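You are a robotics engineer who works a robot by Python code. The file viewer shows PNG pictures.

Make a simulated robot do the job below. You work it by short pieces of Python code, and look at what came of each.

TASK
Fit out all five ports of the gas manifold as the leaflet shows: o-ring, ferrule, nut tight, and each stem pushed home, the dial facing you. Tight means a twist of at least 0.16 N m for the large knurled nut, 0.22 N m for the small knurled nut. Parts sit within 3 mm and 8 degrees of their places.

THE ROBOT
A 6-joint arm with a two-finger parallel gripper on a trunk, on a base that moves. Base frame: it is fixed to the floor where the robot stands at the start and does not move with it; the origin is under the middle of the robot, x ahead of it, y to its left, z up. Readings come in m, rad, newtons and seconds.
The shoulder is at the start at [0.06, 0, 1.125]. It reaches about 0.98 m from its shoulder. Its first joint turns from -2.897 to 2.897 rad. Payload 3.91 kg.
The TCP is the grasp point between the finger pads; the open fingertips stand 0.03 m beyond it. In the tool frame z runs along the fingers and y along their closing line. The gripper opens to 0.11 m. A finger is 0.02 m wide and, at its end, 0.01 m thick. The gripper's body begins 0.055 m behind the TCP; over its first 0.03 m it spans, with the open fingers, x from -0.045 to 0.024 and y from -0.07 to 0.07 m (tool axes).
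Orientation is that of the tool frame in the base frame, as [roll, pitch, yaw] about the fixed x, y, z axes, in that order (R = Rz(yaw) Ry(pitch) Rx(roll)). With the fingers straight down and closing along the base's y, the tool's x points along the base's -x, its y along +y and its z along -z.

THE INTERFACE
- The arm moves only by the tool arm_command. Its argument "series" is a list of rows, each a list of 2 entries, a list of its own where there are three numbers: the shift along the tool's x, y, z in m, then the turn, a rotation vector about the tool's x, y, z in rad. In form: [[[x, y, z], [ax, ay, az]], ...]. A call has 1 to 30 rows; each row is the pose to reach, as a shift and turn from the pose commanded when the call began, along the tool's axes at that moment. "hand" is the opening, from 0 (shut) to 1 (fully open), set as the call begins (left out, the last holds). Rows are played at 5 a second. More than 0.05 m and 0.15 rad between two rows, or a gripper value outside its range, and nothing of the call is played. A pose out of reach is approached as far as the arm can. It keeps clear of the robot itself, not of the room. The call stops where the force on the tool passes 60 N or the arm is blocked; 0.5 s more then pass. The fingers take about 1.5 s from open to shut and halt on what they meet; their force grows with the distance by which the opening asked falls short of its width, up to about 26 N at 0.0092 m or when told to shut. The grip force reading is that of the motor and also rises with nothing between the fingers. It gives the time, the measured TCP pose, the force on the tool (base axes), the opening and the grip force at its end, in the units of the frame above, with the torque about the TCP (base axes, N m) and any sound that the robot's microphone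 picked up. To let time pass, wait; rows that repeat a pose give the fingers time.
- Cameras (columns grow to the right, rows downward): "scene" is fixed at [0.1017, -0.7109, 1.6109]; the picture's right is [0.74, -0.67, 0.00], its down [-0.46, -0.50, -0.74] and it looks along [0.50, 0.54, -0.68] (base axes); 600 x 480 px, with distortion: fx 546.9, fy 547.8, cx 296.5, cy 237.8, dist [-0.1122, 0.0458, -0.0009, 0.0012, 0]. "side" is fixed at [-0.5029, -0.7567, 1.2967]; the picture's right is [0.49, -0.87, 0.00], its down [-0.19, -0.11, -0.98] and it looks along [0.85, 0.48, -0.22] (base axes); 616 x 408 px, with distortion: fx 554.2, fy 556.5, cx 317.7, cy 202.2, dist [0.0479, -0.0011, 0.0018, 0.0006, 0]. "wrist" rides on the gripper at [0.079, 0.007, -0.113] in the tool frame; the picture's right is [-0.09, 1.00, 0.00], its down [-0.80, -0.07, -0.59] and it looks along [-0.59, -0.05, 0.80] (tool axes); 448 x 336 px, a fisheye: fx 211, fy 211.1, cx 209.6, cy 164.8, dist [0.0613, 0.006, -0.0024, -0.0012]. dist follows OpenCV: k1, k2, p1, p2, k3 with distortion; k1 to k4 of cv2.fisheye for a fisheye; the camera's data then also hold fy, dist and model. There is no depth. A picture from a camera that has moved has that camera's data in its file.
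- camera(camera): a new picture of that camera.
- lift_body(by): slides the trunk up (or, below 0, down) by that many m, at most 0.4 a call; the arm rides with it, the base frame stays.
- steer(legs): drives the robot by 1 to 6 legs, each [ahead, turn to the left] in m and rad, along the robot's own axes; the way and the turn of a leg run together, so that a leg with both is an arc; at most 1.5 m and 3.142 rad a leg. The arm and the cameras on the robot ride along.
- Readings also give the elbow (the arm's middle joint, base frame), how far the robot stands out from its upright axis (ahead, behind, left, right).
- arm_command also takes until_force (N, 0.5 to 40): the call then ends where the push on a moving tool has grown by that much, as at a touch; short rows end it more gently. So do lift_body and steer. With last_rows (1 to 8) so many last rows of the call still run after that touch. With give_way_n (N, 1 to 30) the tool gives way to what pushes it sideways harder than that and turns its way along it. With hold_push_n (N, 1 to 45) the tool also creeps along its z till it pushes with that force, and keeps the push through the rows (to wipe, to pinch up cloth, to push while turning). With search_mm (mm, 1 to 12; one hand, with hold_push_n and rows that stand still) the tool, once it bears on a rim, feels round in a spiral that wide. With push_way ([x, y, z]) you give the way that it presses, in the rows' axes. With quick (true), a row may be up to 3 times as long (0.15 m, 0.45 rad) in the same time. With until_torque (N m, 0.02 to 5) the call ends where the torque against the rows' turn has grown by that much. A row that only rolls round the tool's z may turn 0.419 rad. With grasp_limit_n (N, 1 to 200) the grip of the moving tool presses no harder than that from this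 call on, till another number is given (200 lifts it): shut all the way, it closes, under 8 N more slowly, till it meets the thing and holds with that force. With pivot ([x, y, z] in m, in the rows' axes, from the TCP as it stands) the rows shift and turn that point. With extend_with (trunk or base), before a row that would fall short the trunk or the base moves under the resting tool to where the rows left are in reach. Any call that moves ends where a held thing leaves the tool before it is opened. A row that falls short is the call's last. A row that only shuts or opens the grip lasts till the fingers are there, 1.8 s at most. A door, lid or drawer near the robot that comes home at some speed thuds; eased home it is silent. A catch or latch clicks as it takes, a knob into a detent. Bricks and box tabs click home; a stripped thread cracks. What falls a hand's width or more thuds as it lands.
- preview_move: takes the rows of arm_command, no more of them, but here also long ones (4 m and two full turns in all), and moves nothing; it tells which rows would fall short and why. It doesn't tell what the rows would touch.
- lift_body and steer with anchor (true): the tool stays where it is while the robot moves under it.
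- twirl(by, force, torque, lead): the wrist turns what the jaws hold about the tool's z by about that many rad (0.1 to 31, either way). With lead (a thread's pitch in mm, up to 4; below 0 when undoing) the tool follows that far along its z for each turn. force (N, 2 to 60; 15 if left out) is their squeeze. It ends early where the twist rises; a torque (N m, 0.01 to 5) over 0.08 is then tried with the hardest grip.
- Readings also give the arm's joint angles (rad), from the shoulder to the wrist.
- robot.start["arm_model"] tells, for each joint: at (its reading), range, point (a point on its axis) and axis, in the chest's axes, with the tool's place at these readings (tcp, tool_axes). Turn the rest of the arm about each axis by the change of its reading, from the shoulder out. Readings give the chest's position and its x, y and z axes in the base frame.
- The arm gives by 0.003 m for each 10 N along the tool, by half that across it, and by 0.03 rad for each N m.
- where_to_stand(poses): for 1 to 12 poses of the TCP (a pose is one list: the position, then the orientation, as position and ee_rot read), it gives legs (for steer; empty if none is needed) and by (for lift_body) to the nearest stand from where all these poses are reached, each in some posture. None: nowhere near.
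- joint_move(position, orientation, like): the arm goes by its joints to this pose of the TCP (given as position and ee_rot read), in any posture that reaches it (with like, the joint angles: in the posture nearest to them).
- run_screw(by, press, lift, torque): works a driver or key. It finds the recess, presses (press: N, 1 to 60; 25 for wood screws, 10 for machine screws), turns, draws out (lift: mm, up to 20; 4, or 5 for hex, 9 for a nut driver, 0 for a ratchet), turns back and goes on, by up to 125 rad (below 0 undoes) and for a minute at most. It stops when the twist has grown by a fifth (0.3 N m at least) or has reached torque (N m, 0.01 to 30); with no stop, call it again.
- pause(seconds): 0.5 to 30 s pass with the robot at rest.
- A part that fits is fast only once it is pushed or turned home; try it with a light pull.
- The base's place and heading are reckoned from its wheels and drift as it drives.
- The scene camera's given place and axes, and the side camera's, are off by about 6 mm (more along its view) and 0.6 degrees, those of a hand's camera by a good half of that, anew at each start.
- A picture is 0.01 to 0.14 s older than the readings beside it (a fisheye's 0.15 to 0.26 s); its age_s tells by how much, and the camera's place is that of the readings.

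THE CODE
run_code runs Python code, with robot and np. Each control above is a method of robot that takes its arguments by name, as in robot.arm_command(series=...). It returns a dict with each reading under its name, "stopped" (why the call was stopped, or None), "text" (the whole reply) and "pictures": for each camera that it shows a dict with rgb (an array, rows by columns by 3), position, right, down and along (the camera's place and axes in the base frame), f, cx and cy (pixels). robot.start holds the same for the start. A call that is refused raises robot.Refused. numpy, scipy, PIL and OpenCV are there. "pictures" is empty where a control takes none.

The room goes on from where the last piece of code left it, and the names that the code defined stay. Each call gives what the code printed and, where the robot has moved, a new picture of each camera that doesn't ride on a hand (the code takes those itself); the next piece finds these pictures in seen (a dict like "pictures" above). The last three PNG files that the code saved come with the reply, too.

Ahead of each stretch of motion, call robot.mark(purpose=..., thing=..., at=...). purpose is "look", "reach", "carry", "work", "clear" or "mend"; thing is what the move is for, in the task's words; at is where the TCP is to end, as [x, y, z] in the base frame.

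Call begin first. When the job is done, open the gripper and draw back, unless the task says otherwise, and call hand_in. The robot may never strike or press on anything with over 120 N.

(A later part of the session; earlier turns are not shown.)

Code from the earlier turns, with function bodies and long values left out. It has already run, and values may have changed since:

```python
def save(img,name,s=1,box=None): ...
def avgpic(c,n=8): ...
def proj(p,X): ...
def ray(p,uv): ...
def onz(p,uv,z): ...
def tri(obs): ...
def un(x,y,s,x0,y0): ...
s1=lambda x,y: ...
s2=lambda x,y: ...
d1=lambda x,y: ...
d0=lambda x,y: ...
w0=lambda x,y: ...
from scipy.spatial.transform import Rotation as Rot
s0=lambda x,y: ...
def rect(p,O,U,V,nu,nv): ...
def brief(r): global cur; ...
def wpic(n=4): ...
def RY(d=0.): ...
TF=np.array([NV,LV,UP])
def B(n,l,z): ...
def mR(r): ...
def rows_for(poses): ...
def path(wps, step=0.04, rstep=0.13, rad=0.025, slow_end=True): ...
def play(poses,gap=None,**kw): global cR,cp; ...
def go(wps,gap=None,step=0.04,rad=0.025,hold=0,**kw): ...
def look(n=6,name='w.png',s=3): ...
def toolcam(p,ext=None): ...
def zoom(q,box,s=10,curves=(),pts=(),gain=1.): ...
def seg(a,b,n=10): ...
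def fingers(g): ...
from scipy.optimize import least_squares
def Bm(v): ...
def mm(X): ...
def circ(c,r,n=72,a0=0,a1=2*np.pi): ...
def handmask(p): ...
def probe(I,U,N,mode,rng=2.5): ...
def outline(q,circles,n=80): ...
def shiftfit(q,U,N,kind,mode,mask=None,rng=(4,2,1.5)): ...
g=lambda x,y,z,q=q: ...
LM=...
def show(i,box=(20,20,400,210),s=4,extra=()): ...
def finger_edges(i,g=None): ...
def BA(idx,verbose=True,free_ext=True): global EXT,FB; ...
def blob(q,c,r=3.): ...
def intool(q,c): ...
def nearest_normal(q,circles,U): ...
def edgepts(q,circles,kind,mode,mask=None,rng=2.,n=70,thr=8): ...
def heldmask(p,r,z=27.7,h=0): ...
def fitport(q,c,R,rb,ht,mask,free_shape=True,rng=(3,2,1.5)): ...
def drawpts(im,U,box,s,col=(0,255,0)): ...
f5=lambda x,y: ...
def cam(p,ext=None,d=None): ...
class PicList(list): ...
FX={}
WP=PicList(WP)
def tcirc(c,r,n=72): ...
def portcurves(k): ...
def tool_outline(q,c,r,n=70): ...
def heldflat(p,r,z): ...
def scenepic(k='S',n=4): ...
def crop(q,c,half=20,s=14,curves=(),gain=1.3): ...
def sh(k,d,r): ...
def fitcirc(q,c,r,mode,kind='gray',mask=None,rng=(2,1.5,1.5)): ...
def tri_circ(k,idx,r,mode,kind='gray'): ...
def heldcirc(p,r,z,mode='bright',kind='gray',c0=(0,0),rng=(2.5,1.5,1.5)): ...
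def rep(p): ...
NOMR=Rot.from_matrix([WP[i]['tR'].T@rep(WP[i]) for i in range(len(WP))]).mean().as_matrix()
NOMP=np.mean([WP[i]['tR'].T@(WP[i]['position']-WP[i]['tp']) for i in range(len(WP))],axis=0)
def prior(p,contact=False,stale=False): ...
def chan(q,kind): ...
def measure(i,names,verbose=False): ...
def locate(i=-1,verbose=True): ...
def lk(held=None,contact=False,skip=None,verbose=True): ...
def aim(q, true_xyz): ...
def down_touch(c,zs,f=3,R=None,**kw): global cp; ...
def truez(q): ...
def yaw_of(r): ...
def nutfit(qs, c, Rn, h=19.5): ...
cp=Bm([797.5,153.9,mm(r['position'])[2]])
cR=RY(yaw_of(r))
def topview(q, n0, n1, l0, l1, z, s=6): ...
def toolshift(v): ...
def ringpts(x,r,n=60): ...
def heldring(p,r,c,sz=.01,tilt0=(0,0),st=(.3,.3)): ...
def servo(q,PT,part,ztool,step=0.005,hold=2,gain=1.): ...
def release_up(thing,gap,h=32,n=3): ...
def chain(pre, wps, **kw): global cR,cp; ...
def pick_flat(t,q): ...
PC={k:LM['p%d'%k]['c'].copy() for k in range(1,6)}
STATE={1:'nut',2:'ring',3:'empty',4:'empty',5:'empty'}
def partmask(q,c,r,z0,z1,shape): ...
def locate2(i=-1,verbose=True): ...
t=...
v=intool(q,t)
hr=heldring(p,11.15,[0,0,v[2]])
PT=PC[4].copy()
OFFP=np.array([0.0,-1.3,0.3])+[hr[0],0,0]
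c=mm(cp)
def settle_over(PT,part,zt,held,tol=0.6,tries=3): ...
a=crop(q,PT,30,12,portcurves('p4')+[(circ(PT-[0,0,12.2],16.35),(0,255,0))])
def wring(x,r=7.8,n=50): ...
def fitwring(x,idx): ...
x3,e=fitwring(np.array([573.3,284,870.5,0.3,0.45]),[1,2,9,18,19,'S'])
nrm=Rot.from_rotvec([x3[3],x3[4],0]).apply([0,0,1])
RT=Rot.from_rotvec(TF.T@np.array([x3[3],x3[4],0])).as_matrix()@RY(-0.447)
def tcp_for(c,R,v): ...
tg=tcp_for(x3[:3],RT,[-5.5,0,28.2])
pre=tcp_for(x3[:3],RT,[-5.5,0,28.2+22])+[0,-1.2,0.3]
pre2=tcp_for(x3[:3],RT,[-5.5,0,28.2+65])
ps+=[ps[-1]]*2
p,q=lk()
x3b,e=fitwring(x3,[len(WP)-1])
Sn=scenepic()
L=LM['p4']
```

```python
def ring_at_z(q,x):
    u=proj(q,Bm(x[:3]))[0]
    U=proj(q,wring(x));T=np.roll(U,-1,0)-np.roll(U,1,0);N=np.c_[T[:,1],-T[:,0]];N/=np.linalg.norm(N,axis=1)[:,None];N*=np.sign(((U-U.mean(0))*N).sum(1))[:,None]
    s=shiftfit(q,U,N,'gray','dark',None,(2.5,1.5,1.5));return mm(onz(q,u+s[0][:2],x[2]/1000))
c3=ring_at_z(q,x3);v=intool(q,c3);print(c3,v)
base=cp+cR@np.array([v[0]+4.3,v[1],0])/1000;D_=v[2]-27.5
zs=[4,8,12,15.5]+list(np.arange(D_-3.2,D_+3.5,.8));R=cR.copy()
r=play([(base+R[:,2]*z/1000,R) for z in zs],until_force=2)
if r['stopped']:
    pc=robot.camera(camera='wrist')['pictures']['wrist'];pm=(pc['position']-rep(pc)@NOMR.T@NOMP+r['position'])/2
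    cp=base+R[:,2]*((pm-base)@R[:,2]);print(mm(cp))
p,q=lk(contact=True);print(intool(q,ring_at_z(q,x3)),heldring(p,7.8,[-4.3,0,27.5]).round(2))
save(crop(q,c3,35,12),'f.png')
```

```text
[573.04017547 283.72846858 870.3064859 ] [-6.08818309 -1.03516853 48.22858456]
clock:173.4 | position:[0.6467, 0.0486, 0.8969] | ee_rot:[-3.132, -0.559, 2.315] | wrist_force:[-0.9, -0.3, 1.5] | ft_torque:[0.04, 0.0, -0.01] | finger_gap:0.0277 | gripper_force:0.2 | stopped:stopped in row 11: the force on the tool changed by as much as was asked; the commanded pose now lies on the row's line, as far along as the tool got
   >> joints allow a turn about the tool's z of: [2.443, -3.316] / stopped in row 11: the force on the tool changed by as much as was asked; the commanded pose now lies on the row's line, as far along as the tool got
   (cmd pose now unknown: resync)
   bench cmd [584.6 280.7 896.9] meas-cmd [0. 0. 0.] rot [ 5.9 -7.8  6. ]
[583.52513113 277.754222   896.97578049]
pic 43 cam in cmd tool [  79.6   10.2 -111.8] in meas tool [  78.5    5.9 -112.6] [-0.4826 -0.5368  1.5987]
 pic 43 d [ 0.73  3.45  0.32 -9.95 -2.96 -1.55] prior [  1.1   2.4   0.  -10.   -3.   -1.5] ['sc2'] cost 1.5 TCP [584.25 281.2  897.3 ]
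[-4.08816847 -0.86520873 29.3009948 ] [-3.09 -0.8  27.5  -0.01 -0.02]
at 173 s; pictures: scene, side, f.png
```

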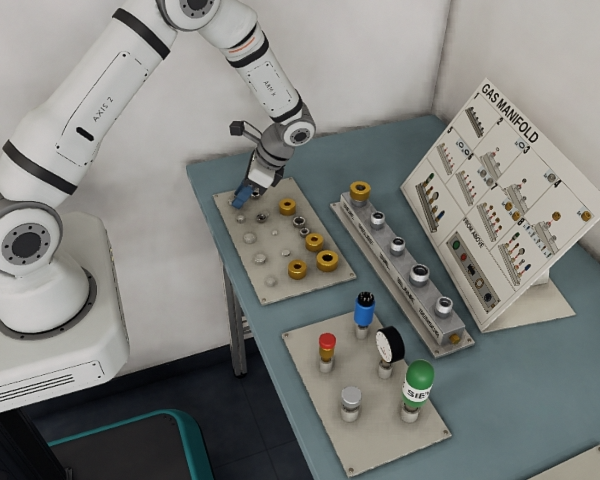

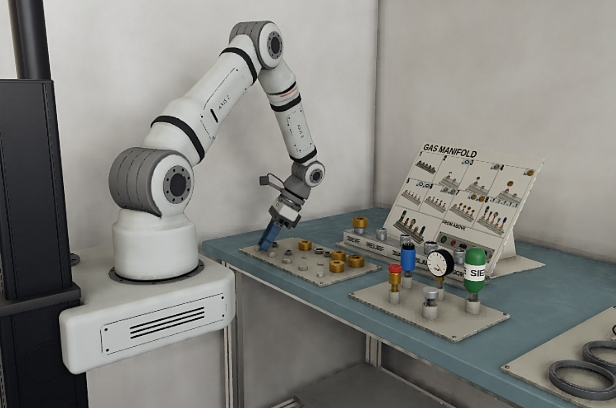

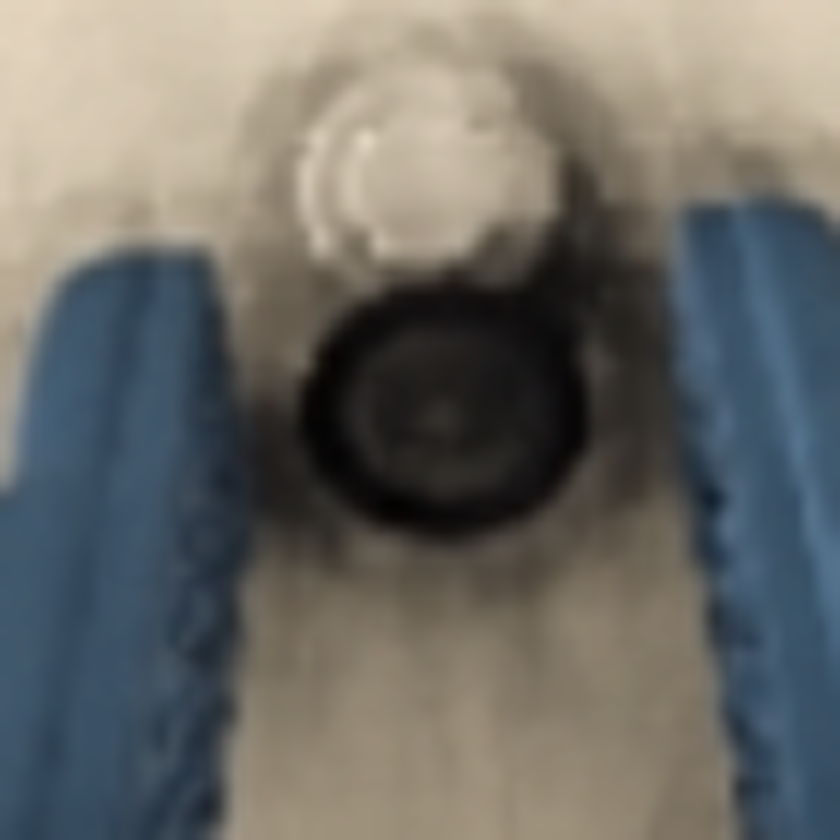

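```python
play([(cp,cR)]*4,gap=0.0,grasp_limit_n=8)
p,q=lk(contact=True,verbose=False);hr=heldring(p,7.8,[-3.3,0,28.0]);print(hr.round(2));a=crop(q,c3,35,10)
assert cur['finger_gap']>0.015
PT=PC[5].copy();OFFP=np.array([0.6,-1.1,0.3])+[hr[0],0,0]
robot.mark(purpose='carry',thing='small o-ring',at=Bm(PT+[0,0,32]).tolist())
c=mm(cp)
go([(Bm(c+[8,-4,45]),cR),(Bm([735,70,1000]),RY()),(Bm([790,-100,1000]),RY()),(Bm([PT[0],PT[1],997]+OFFP),RY()),(Bm(PT+[0,0,42]+OFFP),RY())],rad=0.035,hold=2)
p,q=lk(held=(13,29),verbose=False);q=locate2();print(intool(q,PT),heldring(p,7.8,hr[:3]).round(2))
save(np.vstack([np.hstack([a,crop(q,PT,35,10,portcurves('p5'))]),show(-1,(20,10,370,200),4)]),'f.png')
```

```text
clock:175.1 | position:[0.6463, 0.0484, 0.8969] | ee_rot:[-3.133, -0.559, 2.315] | wrist_force:[0.2, -0.3, 0.2] | ft_torque:[-0.03, -0.02, -0.01] | finger_gap:0.0178 | gripper_force:6.4 | stopped:None
   >> mean force: [0.09, -0.1, 0.72] / joints allow a turn about the tool's z of: [2.443, -3.316]
   bench cmd [583.5 277.8 897. ] meas-cmd [ 0.8  2.6 -0.1] rot [ 4.9 -7.8  6. ]
pic 44 cam in cmd tool [  79.5    9.6 -111.8] in meas tool [  78.4    5.9 -112.7] [-0.4824 -0.5352  1.5982]
[-3.52  0.09 28.   -0.1  -0.03]
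clock:178.8 | position:[0.6832, -0.4457, 0.9741] | ee_rot:[-3.141, 0.004, 2.77] | wrist_force:[0.6, -0.3, 0.6] | ft_torque:[-0.02, 0.03, 0.02] | finger_gap:0.0178 | gripper_force:5.8 | stopped:None
   >> mean force: [0.1, -0.1, -0.12] / joints allow a turn about the tool's z of: [3.316, -2.618]
   bench cmd [ 799.1 -167.4  971.3] meas-cmd [-0.5  1.   2.8] rot [ 0.6 -4.  -1. ]
pic 45 cam in cmd tool [  78.8    7.5 -114.6] in meas tool [  77.8    6.6 -112.1] [-0.484  -0.5287  1.5955]
  loc2 d [ 0.66 -1.06  0.51 -2.2  -3.1   1.04] [(3, 70, -0.0), (4, 63, -0.19), (5, 30, 0.2)] TCP [ 799.73 -168.42  971.77]
[-2.13111499  2.25136894 42.81303129] [-3.91 -0.04 28.   -0.11 -0.05]
at 179 s; pictures: scene, side, f.png
```

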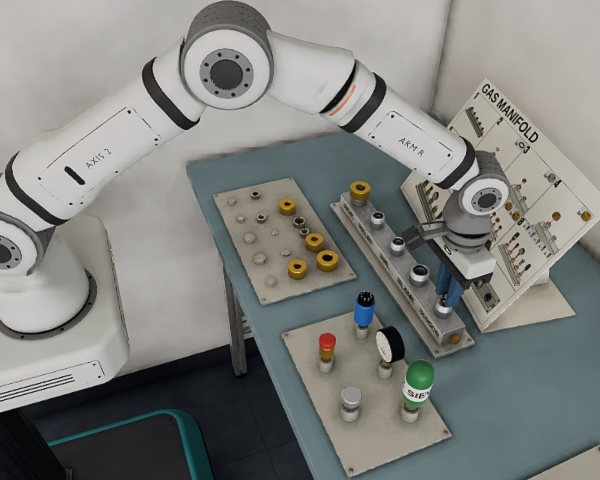

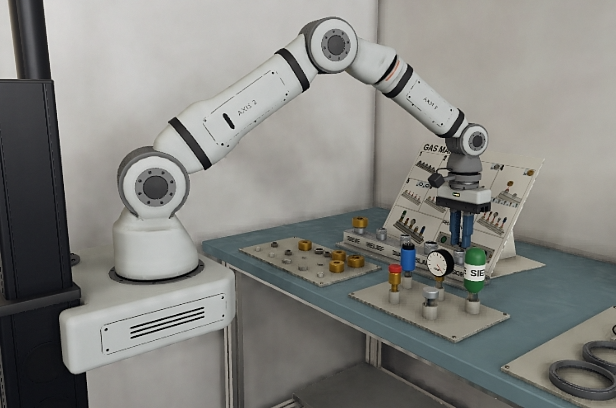

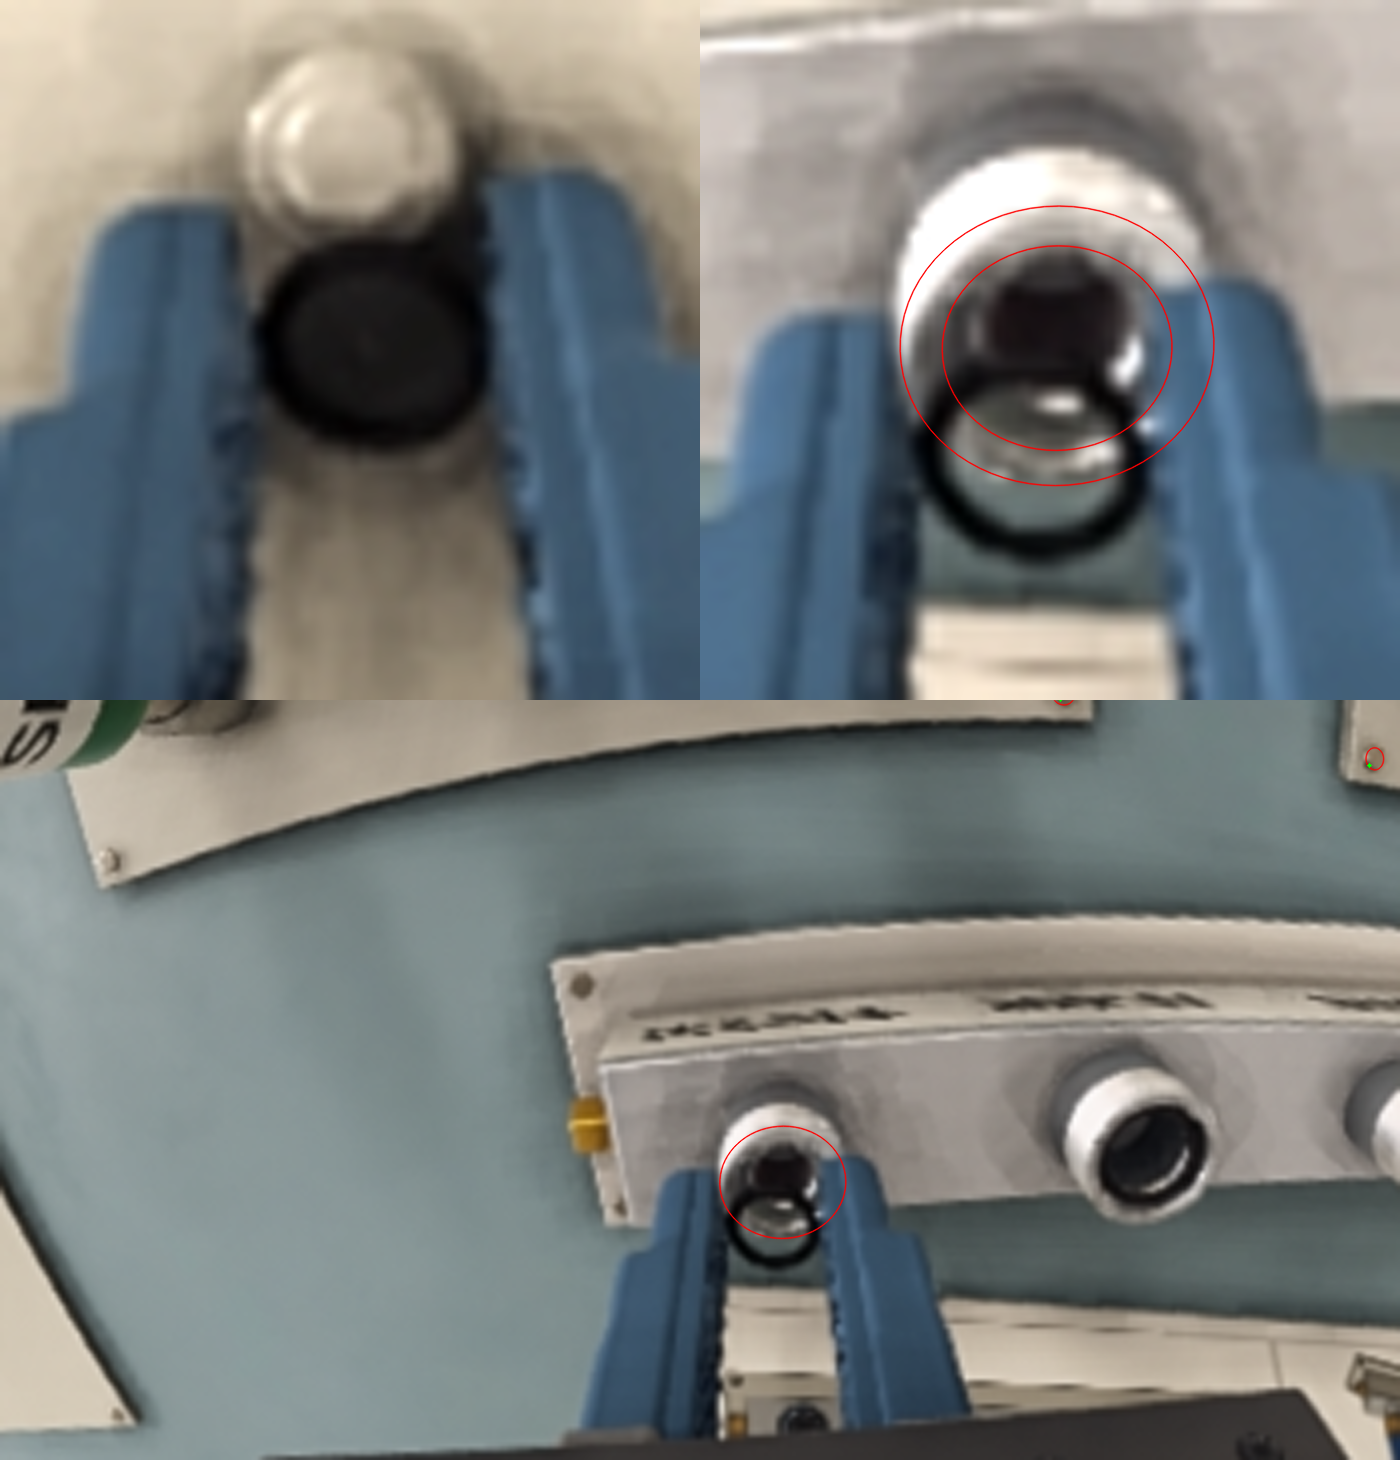

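```python
p,q,e=settle_over(PT,np.array([-3.6,0.0]),32.2,(13,29))
save(crop(q,PT,30,12,portcurves('p5')+[(circ(PT-[0,0,12.2],13.05),(0,255,0))]),'f.png')
save(np.vstack([topview(cam(WP[i]),585,705,70,310,z,5) for i,z in((21,875),(0,875),(26,875))]),'g.png')
```

```text
clock:180.1 | position:[0.6841, -0.444, 0.9641] | ee_rot:[-3.141, 0.004, 2.77] | wrist_force:[-0.7, 0.7, -0.2] | ft_torque:[0.02, 0.02, -0.02] | finger_gap:0.0178 | gripper_force:6.1 | stopped:None
   >> mean force: [0.03, -0.5, 0.38] / joints allow a turn about the tool's z of: [3.316, -2.618]
   bench cmd [ 797.6 -165.1  960.6] meas-cmd [1.2 0.6 3.5] rot [ 0.6 -4.  -1. ]
pic 46 cam in cmd tool [  77.5    8.4 -113.7] in meas tool [  78.3    7.8 -110.5] [-0.4845 -0.5296  1.5961]
  loc2 d [ 0.85 -0.4   1.48 -1.56 -3.74  0.97] [(3, 70, -0.07), (4, 62, -0.17), (5, 23, 0.06)] TCP [ 798.45 -165.51  962.13]
  in tool [-3.42 -0.7  33.18] off 0.73
clock:181.0 | position:[0.6831, -0.4442, 0.9622] | ee_rot:[-3.141, 0.004, 2.77] | wrist_force:[0.4, -0.9, -0.3] | ft_torque:[-0.01, -0.04, 0.03] | finger_gap:0.0178 | gripper_force:6.6 | stopped:None
   >> mean force: [0.06, 0.09, -0.36] / joints allow a turn about the tool's z of: [3.316, -2.618]
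   bench cmd [ 797.4 -165.8  959.7] meas-cmd [0.5 0.8 2.5] rot [ 0.6 -4.  -1. ]
pic 47 cam in cmd tool [  79.3    8.3 -114.1] in meas tool [  79.4    7.6 -111.9] [-0.4836 -0.5307  1.5938]
  loc2 d [ 0.16  0.59  1.31 -2.01 -3.9   1.1 ] [(3, 70, 0.0), (4, 64, -0.1), (5, 26, 0.1)] TCP [ 797.58 -165.23  960.98]
  in tool [-4.29 -0.98 32.03] off 1.2
clock:182.1 | position:[0.6819, -0.446, 0.9627] | ee_rot:[-3.141, 0.004, 2.77] | wrist_force:[-0.7, 0.8, -0.2] | ft_torque:[0.0, 0.0, 0.0] | finger_gap:0.0178 | gripper_force:6.1 | stopped:None
   >> mean force: [-0.13, -0.02, -0.25] / joints allow a turn about the tool's z of: [3.316, -2.618]
   bench cmd [ 798.1 -166.8  959.8] meas-cmd [-0.6 -0.4  2.9] rot [ 0.6 -4.  -1. ]
pic 48 cam in cmd tool [  79.1    7.4 -114.5] in meas tool [  78.     7.8 -111.9] [-0.4853 -0.5297  1.5947]
  loc2 d [ 0.15  0.12  1.17 -2.4  -3.8   1.22] [(3, 69, -0.09), (4, 64, -0.2), (5, 22, 0.14)] TCP [ 798.26 -166.67  961.  ]
  in tool [-3.61  0.48 32.05] off 0.48
at 182 s; pictures: scene, side, f.png, g.png
```

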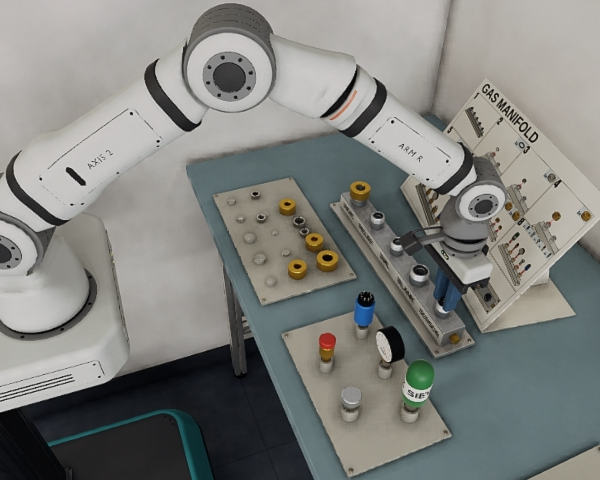

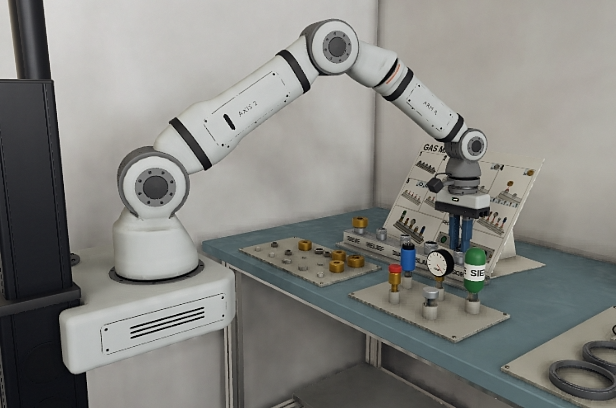

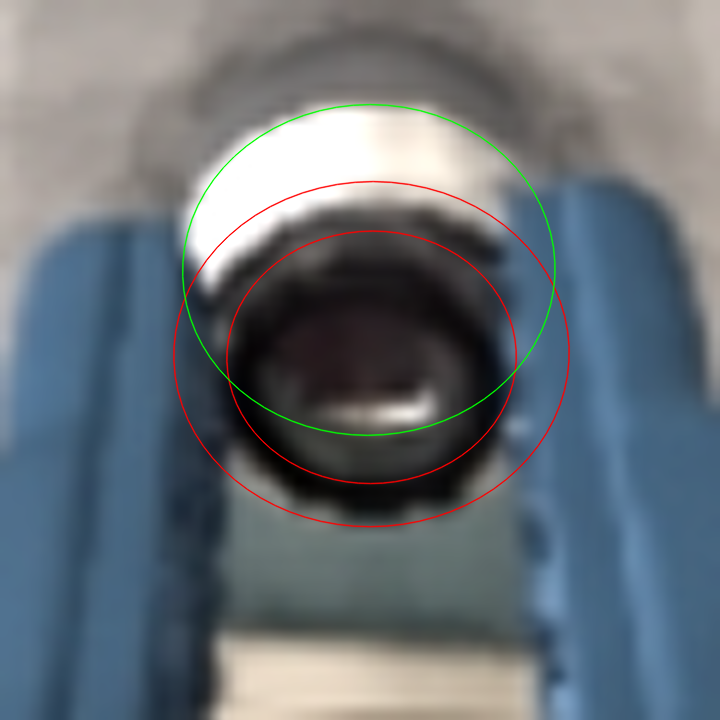

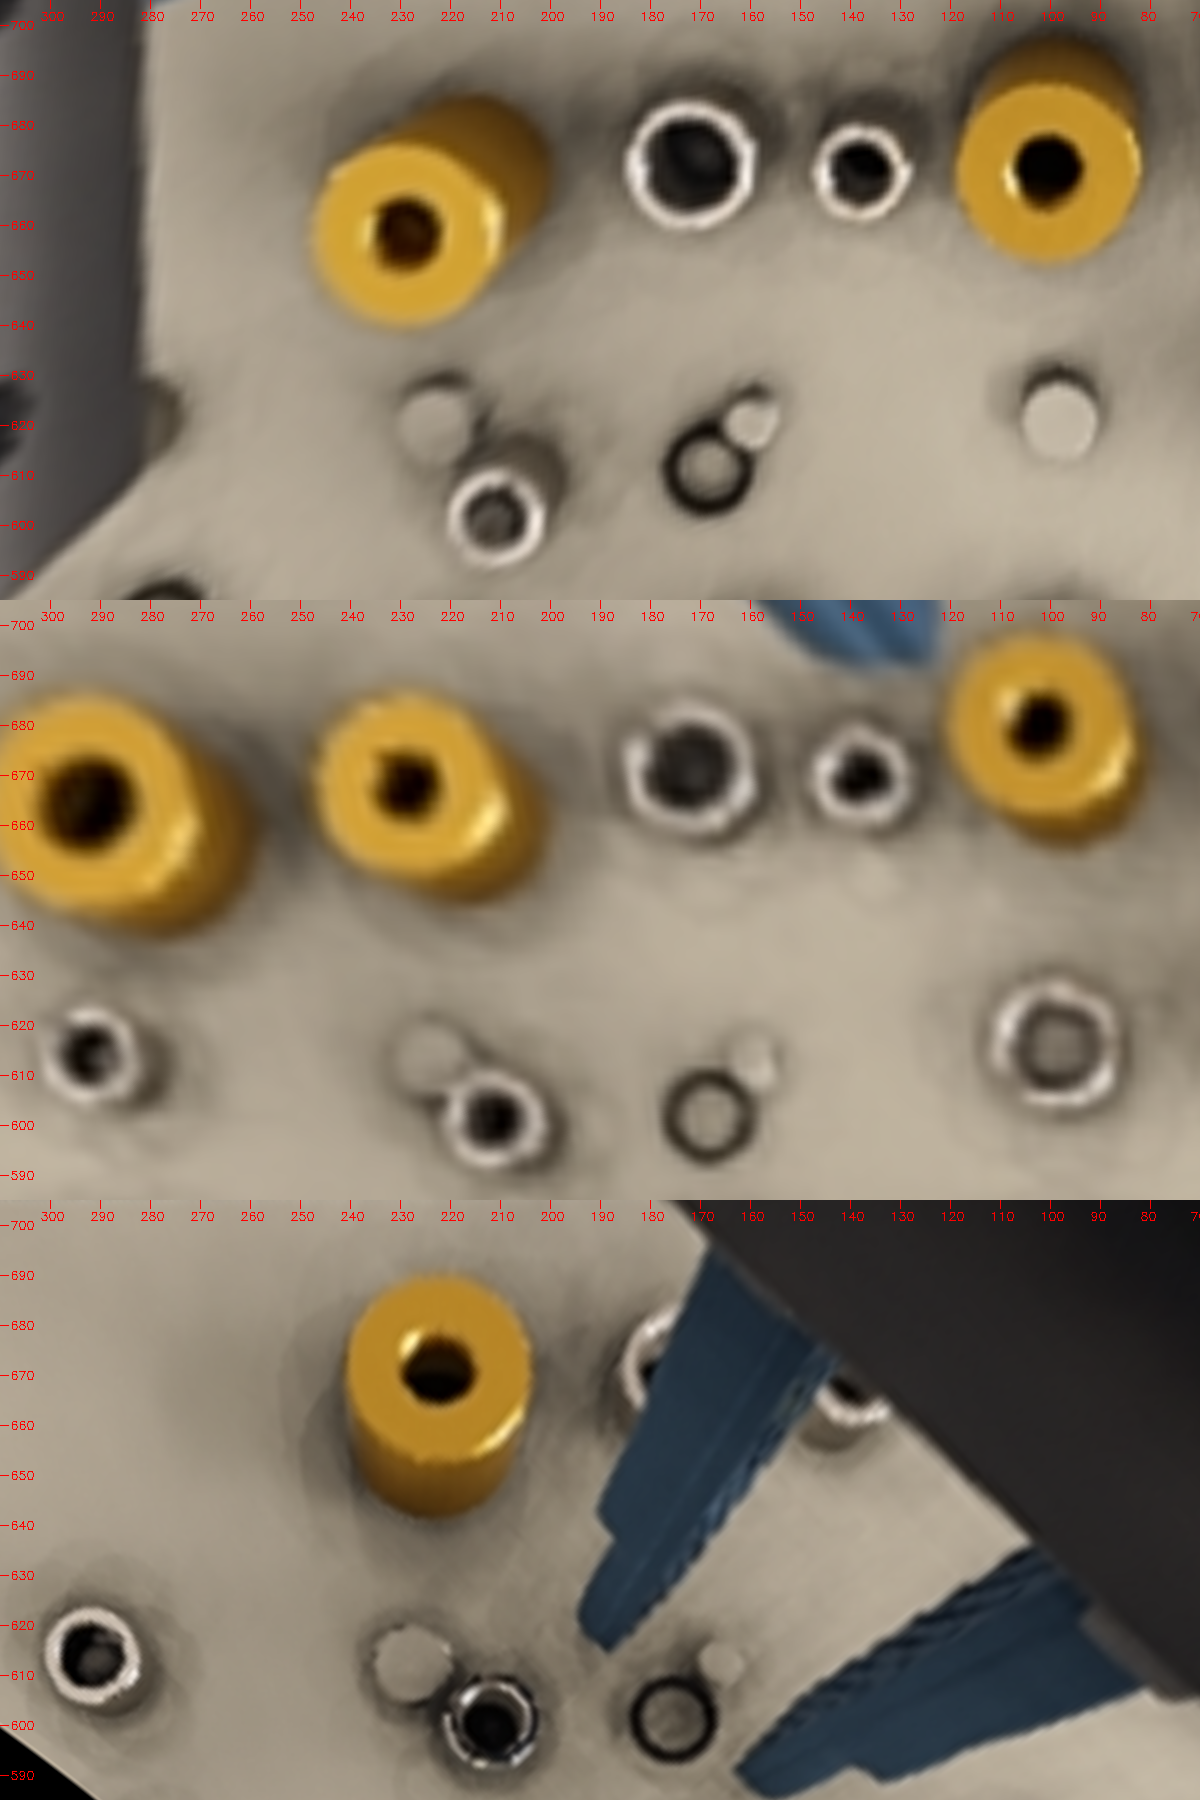

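```python
play(release_up('small o-ring',0.027),gap=0.027);STATE[5]='ring';LM['p5']['gone']=len(WP)
t=LM['fS3']['c'].copy();t[2]=875.1;R=RY(np.pi/2);OFF=np.array([0,-1.2,0.3])
robot.mark(purpose='reach',thing='small ferrule',at=Bm([t[0],t[1],900.5]).tolist())
go([(Bm([785,-70,1000]),RY(.25)),(Bm([720,70,985]),RY(1.1)),(Bm([t[0],t[1],955]+OFF),R),(Bm([t[0],t[1],922]+OFF),R)],rad=0.04,hold=2)
p,q=lk();print(intool(q,t),fitcirc(q,t,8.2,'bright'))
Sn=scenepic();L=LM['p5']
save(np.vstack([show(-1,(20,10,380,200),4),np.hstack([crop(cam(FX['S']),L['c'],12,20),crop(Sn,L['c'],12,20),crop(q,t,20,12,[(circ(t,8.2),(0,255,0))])])]),'f.png')
```

```text
clock:184.0 | position:[0.6842, -0.4449, 0.9946] | ee_rot:[-3.141, 0.004, 2.77] | wrist_force:[0.1, -0.4, -0.1] | ft_torque:[-0.01, 0.01, -0.01] | finger_gap:0.0271 | gripper_force:0.2 | stopped:None
   >> joints allow a turn about the tool's z of: [3.316, -2.618]
   bench cmd [ 798.1 -166.8  991.8] meas-cmd [1.1 1.5 2.8] rot [ 0.6 -4.  -1. ]
clock:187.6 | position:[0.6772, -0.1147, 0.9242] | ee_rot:[3.142, -0.007, -1.948] | wrist_force:[-0.5, 0.3, -0.1] | ft_torque:[0.02, -0.01, 0.03] | finger_gap:0.0271 | gripper_force:0.1 | stopped:None
   >> mean force: [-0.3, -0.02, 0.01] / joints allow a turn about the tool's z of: [4.363, -1.571]
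   bench cmd [670.  136.8 922.3] meas-cmd [2.5 2.9 1.9] rot [0.4 7.  4.6]
pic 49 cam in cmd tool [  74.5    6.1 -113.2] in meas tool [  78.2    8.1 -110.8] [-0.4743 -0.5225  1.6004]
 pic 49 d [ 1.38  0.72  1.24 -7.2  -1.46 -3.7 ] prior [ 1.3  2.1  0.8 -7.4 -1.  -3.7] ['ms1', 'nS2', 'fL1', 'fS3'] cost 9.5 TCP [671.42 137.53 923.54]
[-0.82826727  1.45730972 48.43754446] (array([669.89509883, 137.56749971, 875.1       ]), np.float64(8.34), np.float64(0.21), np.float64(0.8375))
at 188 s; pictures: scene, side, f.png
```

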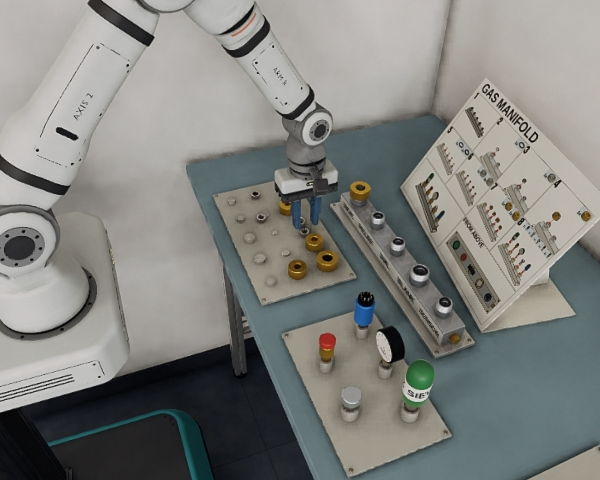

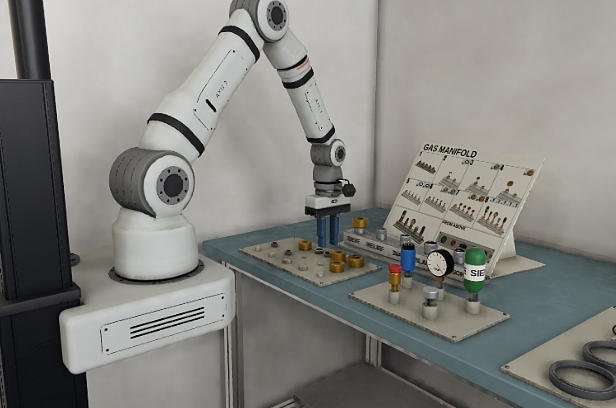

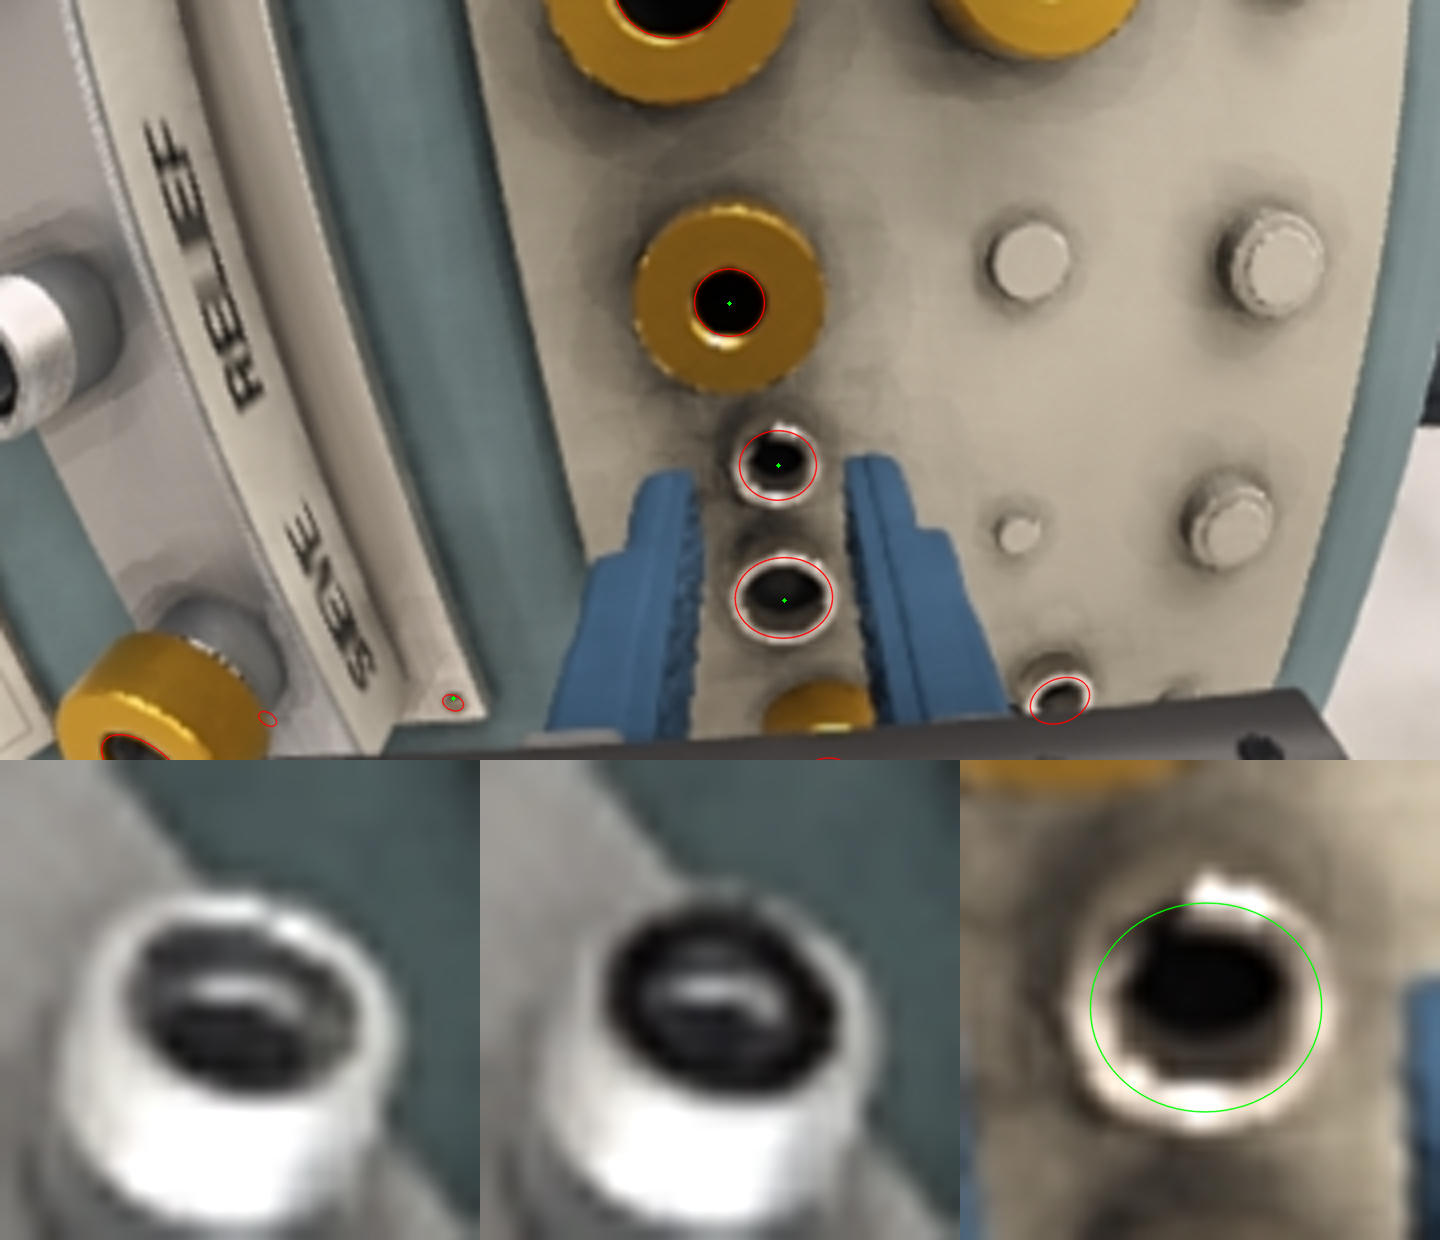

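```python
Dn=scenepic('D');Sn=scenepic(n=8);c5=PC[5]
x5=np.array([*(c5+[0.3,0.5,-0.5]),0.2,-0.1])
save(np.vstack([np.hstack([crop(Sn,PC[k],12,20,portcurves('p%d'%k)[:1]) for k in(3,4,5)]),np.hstack([crop(cam(FX['D']),c5,12,20),crop(Dn,c5,12,20),crop(Sn,c5,12,20,gain=2.5)])]),'f.png')
```

```text
at 188 s; pictures: f.png
```

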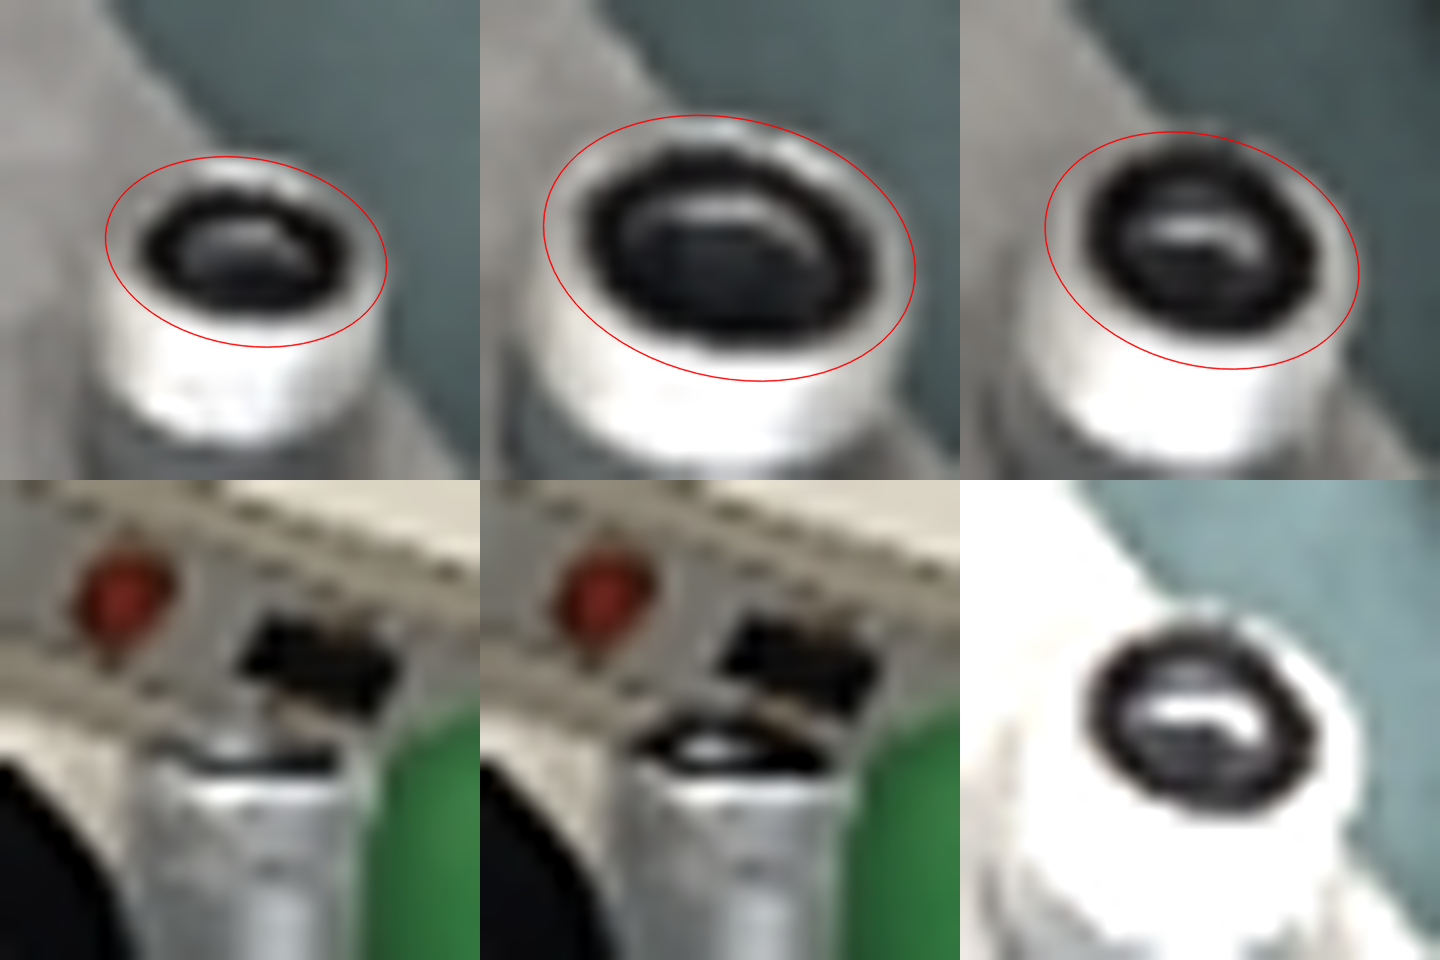

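```python
robot.mark(purpose='mend',thing='small o-ring',at=Bm(c5+[0,0,32]).tolist())
c=mm(cp)
go([(Bm(c+[0,0,35]),cR),(Bm([725,60,990]),RY(1.0)),(Bm([790,-90,1005]),RY(.2)),(Bm([c5[0],c5[1],1000]),RY())],gap=0.0,rad=0.04,hold=2)
STATE[5]='ring'
p,q=lk(verbose=False);q=locate2();print(intool(q,c5))
FX['S2']=dict(FX['S']);FX['S2'].update(rgb=Sn['rgb'],f32=Sn['f32'])
x5,e=fitwring(np.array([*(c5+[0.3,0.5,-0.5]),0.2,-0.1]),[len(WP)-1,'S2']);print((x5[:3]-c5).round(2),x5[3:],e)
nrm=Rot.from_rotvec([x5[3],x5[4],0]).apply([0,0,1]);print('tilt',np.degrees(np.arccos(nrm[2])),'down dir',nrm[:2]/np.hypot(*nrm[:2]))
save(np.vstack([np.hstack([crop(q,c5,20,12),crop(q,c5,20,12,[(wring(x5),(0,255,0))]+portcurves('p5')),crop(Sn,c5,12,20,[(wring(x5),(0,255,0))])]),show(-1,(20,10,380,200),4)]),'f.png')
```

```text
clock:191.3 | position:[0.6865, -0.4469, 1.0016] | ee_rot:[-3.139, 0.001, 2.765] | wrist_force:[-0.5, 0.5, 0.7] | ft_torque:[0.02, 0.0, 0.01] | finger_gap:0.0 | gripper_force:20.3 | stopped:None
   >> mean force: [-0.29, -0.15, -0.15] / joints allow a turn about the tool's z of: [3.316, -2.618]
   bench cmd [ 802.  -166.3 1000. ] meas-cmd [ 0.1 -0.1  1.6] rot [ 2.6 -1.   4. ]
pic 50 cam in cmd tool [  79.5    8.2 -113.7] in meas tool [  79.5    7.7 -112.2] [-0.4817 -0.5291  1.6022]
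  loc2 d [ 0.01 -1.23  0.84 -3.02 -1.07  2.03] [(3, 68, -0.05), (4, 61, -0.28), (5, 51, 0.13)] TCP [ 802.   -167.49 1000.84]
[ 0.08246402  1.44649017 71.87387653]
[ 0.77  1.34 -1.  ] [0.02762513 0.00182448] 0.26798259593350543
tilt 1.5862516063702832 down dir [ 0.06590074 -0.99782618]
at 191 s; pictures: scene, side, f.png
```

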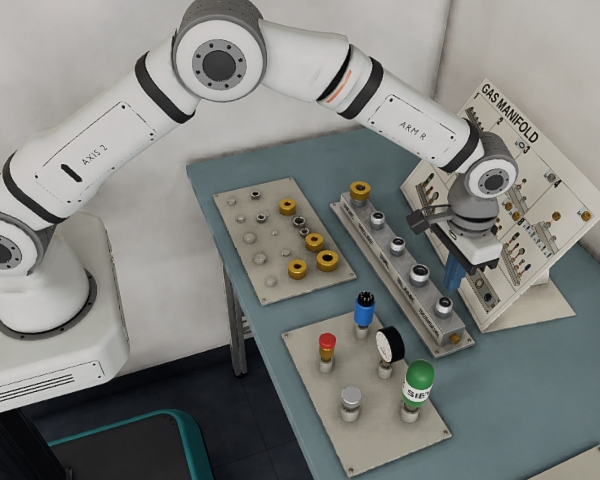

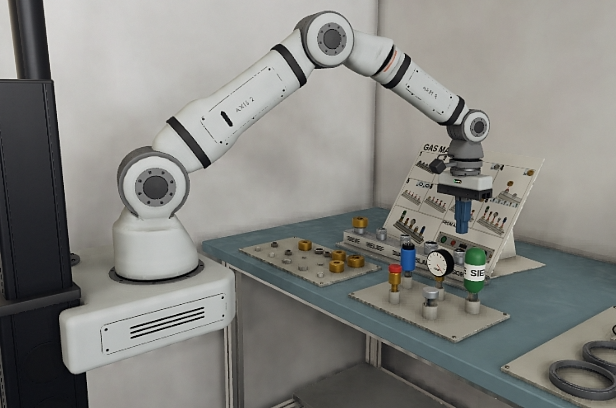

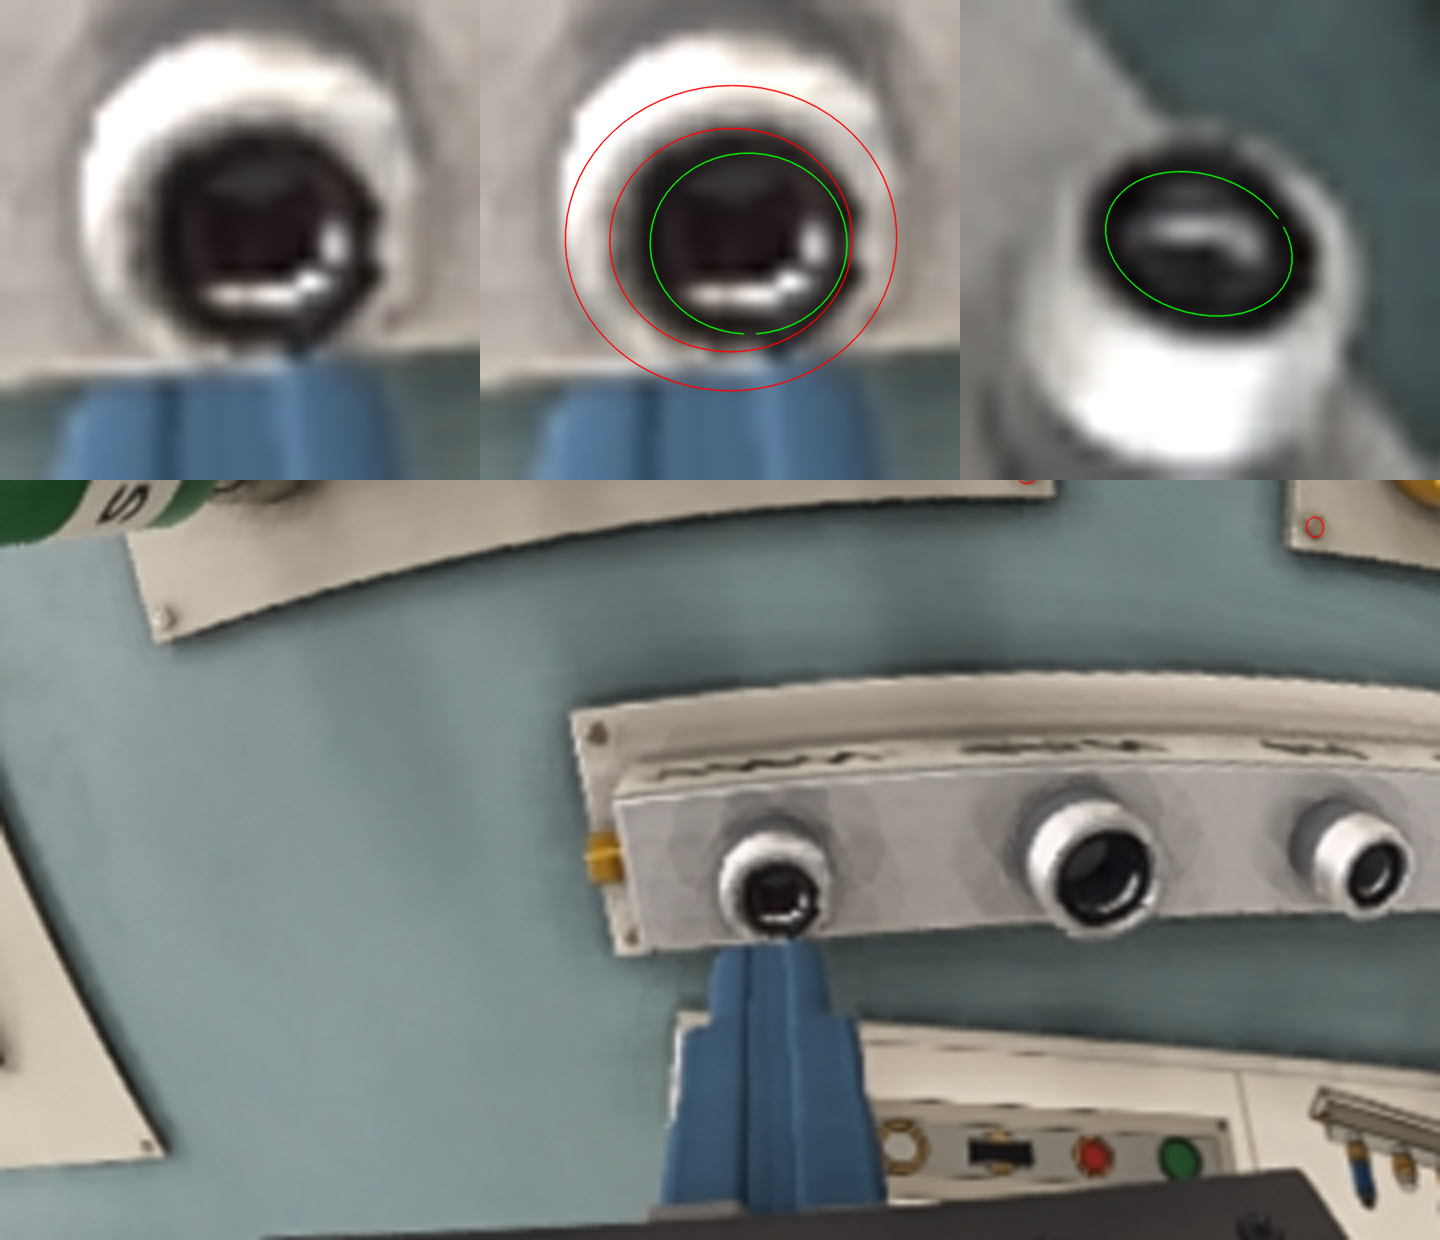

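```python
v=intool(q,c5);c=toolshift(v[:2])+[1.5,2.6,0];zt=v[2]-31.2   # drop to the rim
go([(Bm(c-[0,0,zt-5]),RY())],step=0.02)
c=mm(cp);r=down_touch(c,np.arange(1,10)*0.9,2.5)
p,q=lk(contact=True,verbose=False);q=locate2();print(intool(q,c5))
c=mm(cp);u=np.array([-0.5,-0.87,0])
r=play([(Bm(c+u*s-[0,0,0.7]),RY()) for s in(1,2,3,4,5,5.5)]+[(Bm(c+u*5.5+[0,0,z]),RY()) for z in(4,18,34,42,42,42)])
p,q=lk(verbose=False);q=locate2();Sn=scenepic();Dn=scenepic('D')
save(np.hstack([crop(q,c5,20,12),crop(Sn,c5,12,20),crop(Dn,c5,12,20)]),'f.png')
```

```text
clock:192.3 | position:[0.6895, -0.4435, 0.9683] | ee_rot:[-3.139, 0.003, 2.767] | wrist_force:[0.4, 0.5, 1.0] | ft_torque:[-0.01, 0.0, 0.03] | finger_gap:0.0 | gripper_force:20.3 | stopped:None
   >> joints allow a turn about the tool's z of: [3.316, -2.618]
   bench cmd [ 803.4 -162.2  964.3] meas-cmd [0.2 0.1 4. ] rot [ 2.6 -3.   2. ]
clock:194.7 | position:[0.6909, -0.4436, 0.9607] | ee_rot:[-3.139, 0.001, 2.767] | wrist_force:[-0.2, 0.4, 2.0] | ft_torque:[0.0, 0.0, 0.01] | finger_gap:0.0 | gripper_force:20.6 | stopped:stopped in row 9: the force on the tool changed by as much as was asked; the commanded pose now lies on the row's line, as far along as the tool got
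   >> joints allow a turn about the tool's z of: [3.316, -2.618] / stopped in row 9: the force on the tool changed by as much as was asked; the commanded pose now lies on the row's line, as far along as the tool got
   (cmd pose now unknown: resync)
   bench cmd [ 805.  -161.7  960.7] meas-cmd [0. 0. 0.] rot [ 2.6 -1.   2. ]
   touch; cmd [ 803.4 -162.2  960. ]
pic 51 cam in cmd tool [  78.3    8.3 -111.5] in meas tool [  79.8    7.3 -110.9] [-0.4797 -0.5276  1.6024]
  loc2 d [ 0.81 -0.26 -0.95 -2.09  0.3  -4.07] [(3, 70, -0.05), (4, 69, -0.19), (5, 37, -0.01)] TCP [ 804.22 -162.48  959.04]
[ 2.20745655 -3.73258149 30.08719105]
clock:197.1 | position:[0.6846, -0.4469, 0.9997] | ee_rot:[-3.139, 0.003, 2.767] | wrist_force:[0.6, 0.3, -1.0] | ft_torque:[0.03, 0.0, -0.01] | finger_gap:0.0 | gripper_force:19.7 | stopped:None
   >> mean force: [-0.04, -0.25, 0.16] / joints allow a turn about the tool's z of: [3.316, -2.618]
   bench cmd [ 800.7 -167.  1002. ] meas-cmd [-0.3 -0.  -2.3] rot [ 2.6 -3.   2. ]
pic 52 cam in cmd tool [  79.2    7.6 -112. ] in meas tool [  78.6    7.2 -114.6] [-0.48   -0.529   1.6005]
  loc2 d [ 0.18 -0.57 -1.46 -2.59 -1.28 -3.66] [(3, 61, -0.09), (4, 64, -0.17), (5, 51, 0.3)] TCP [ 800.84 -167.58 1000.53]
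at 197 s; pictures: scene, side, f.png
```

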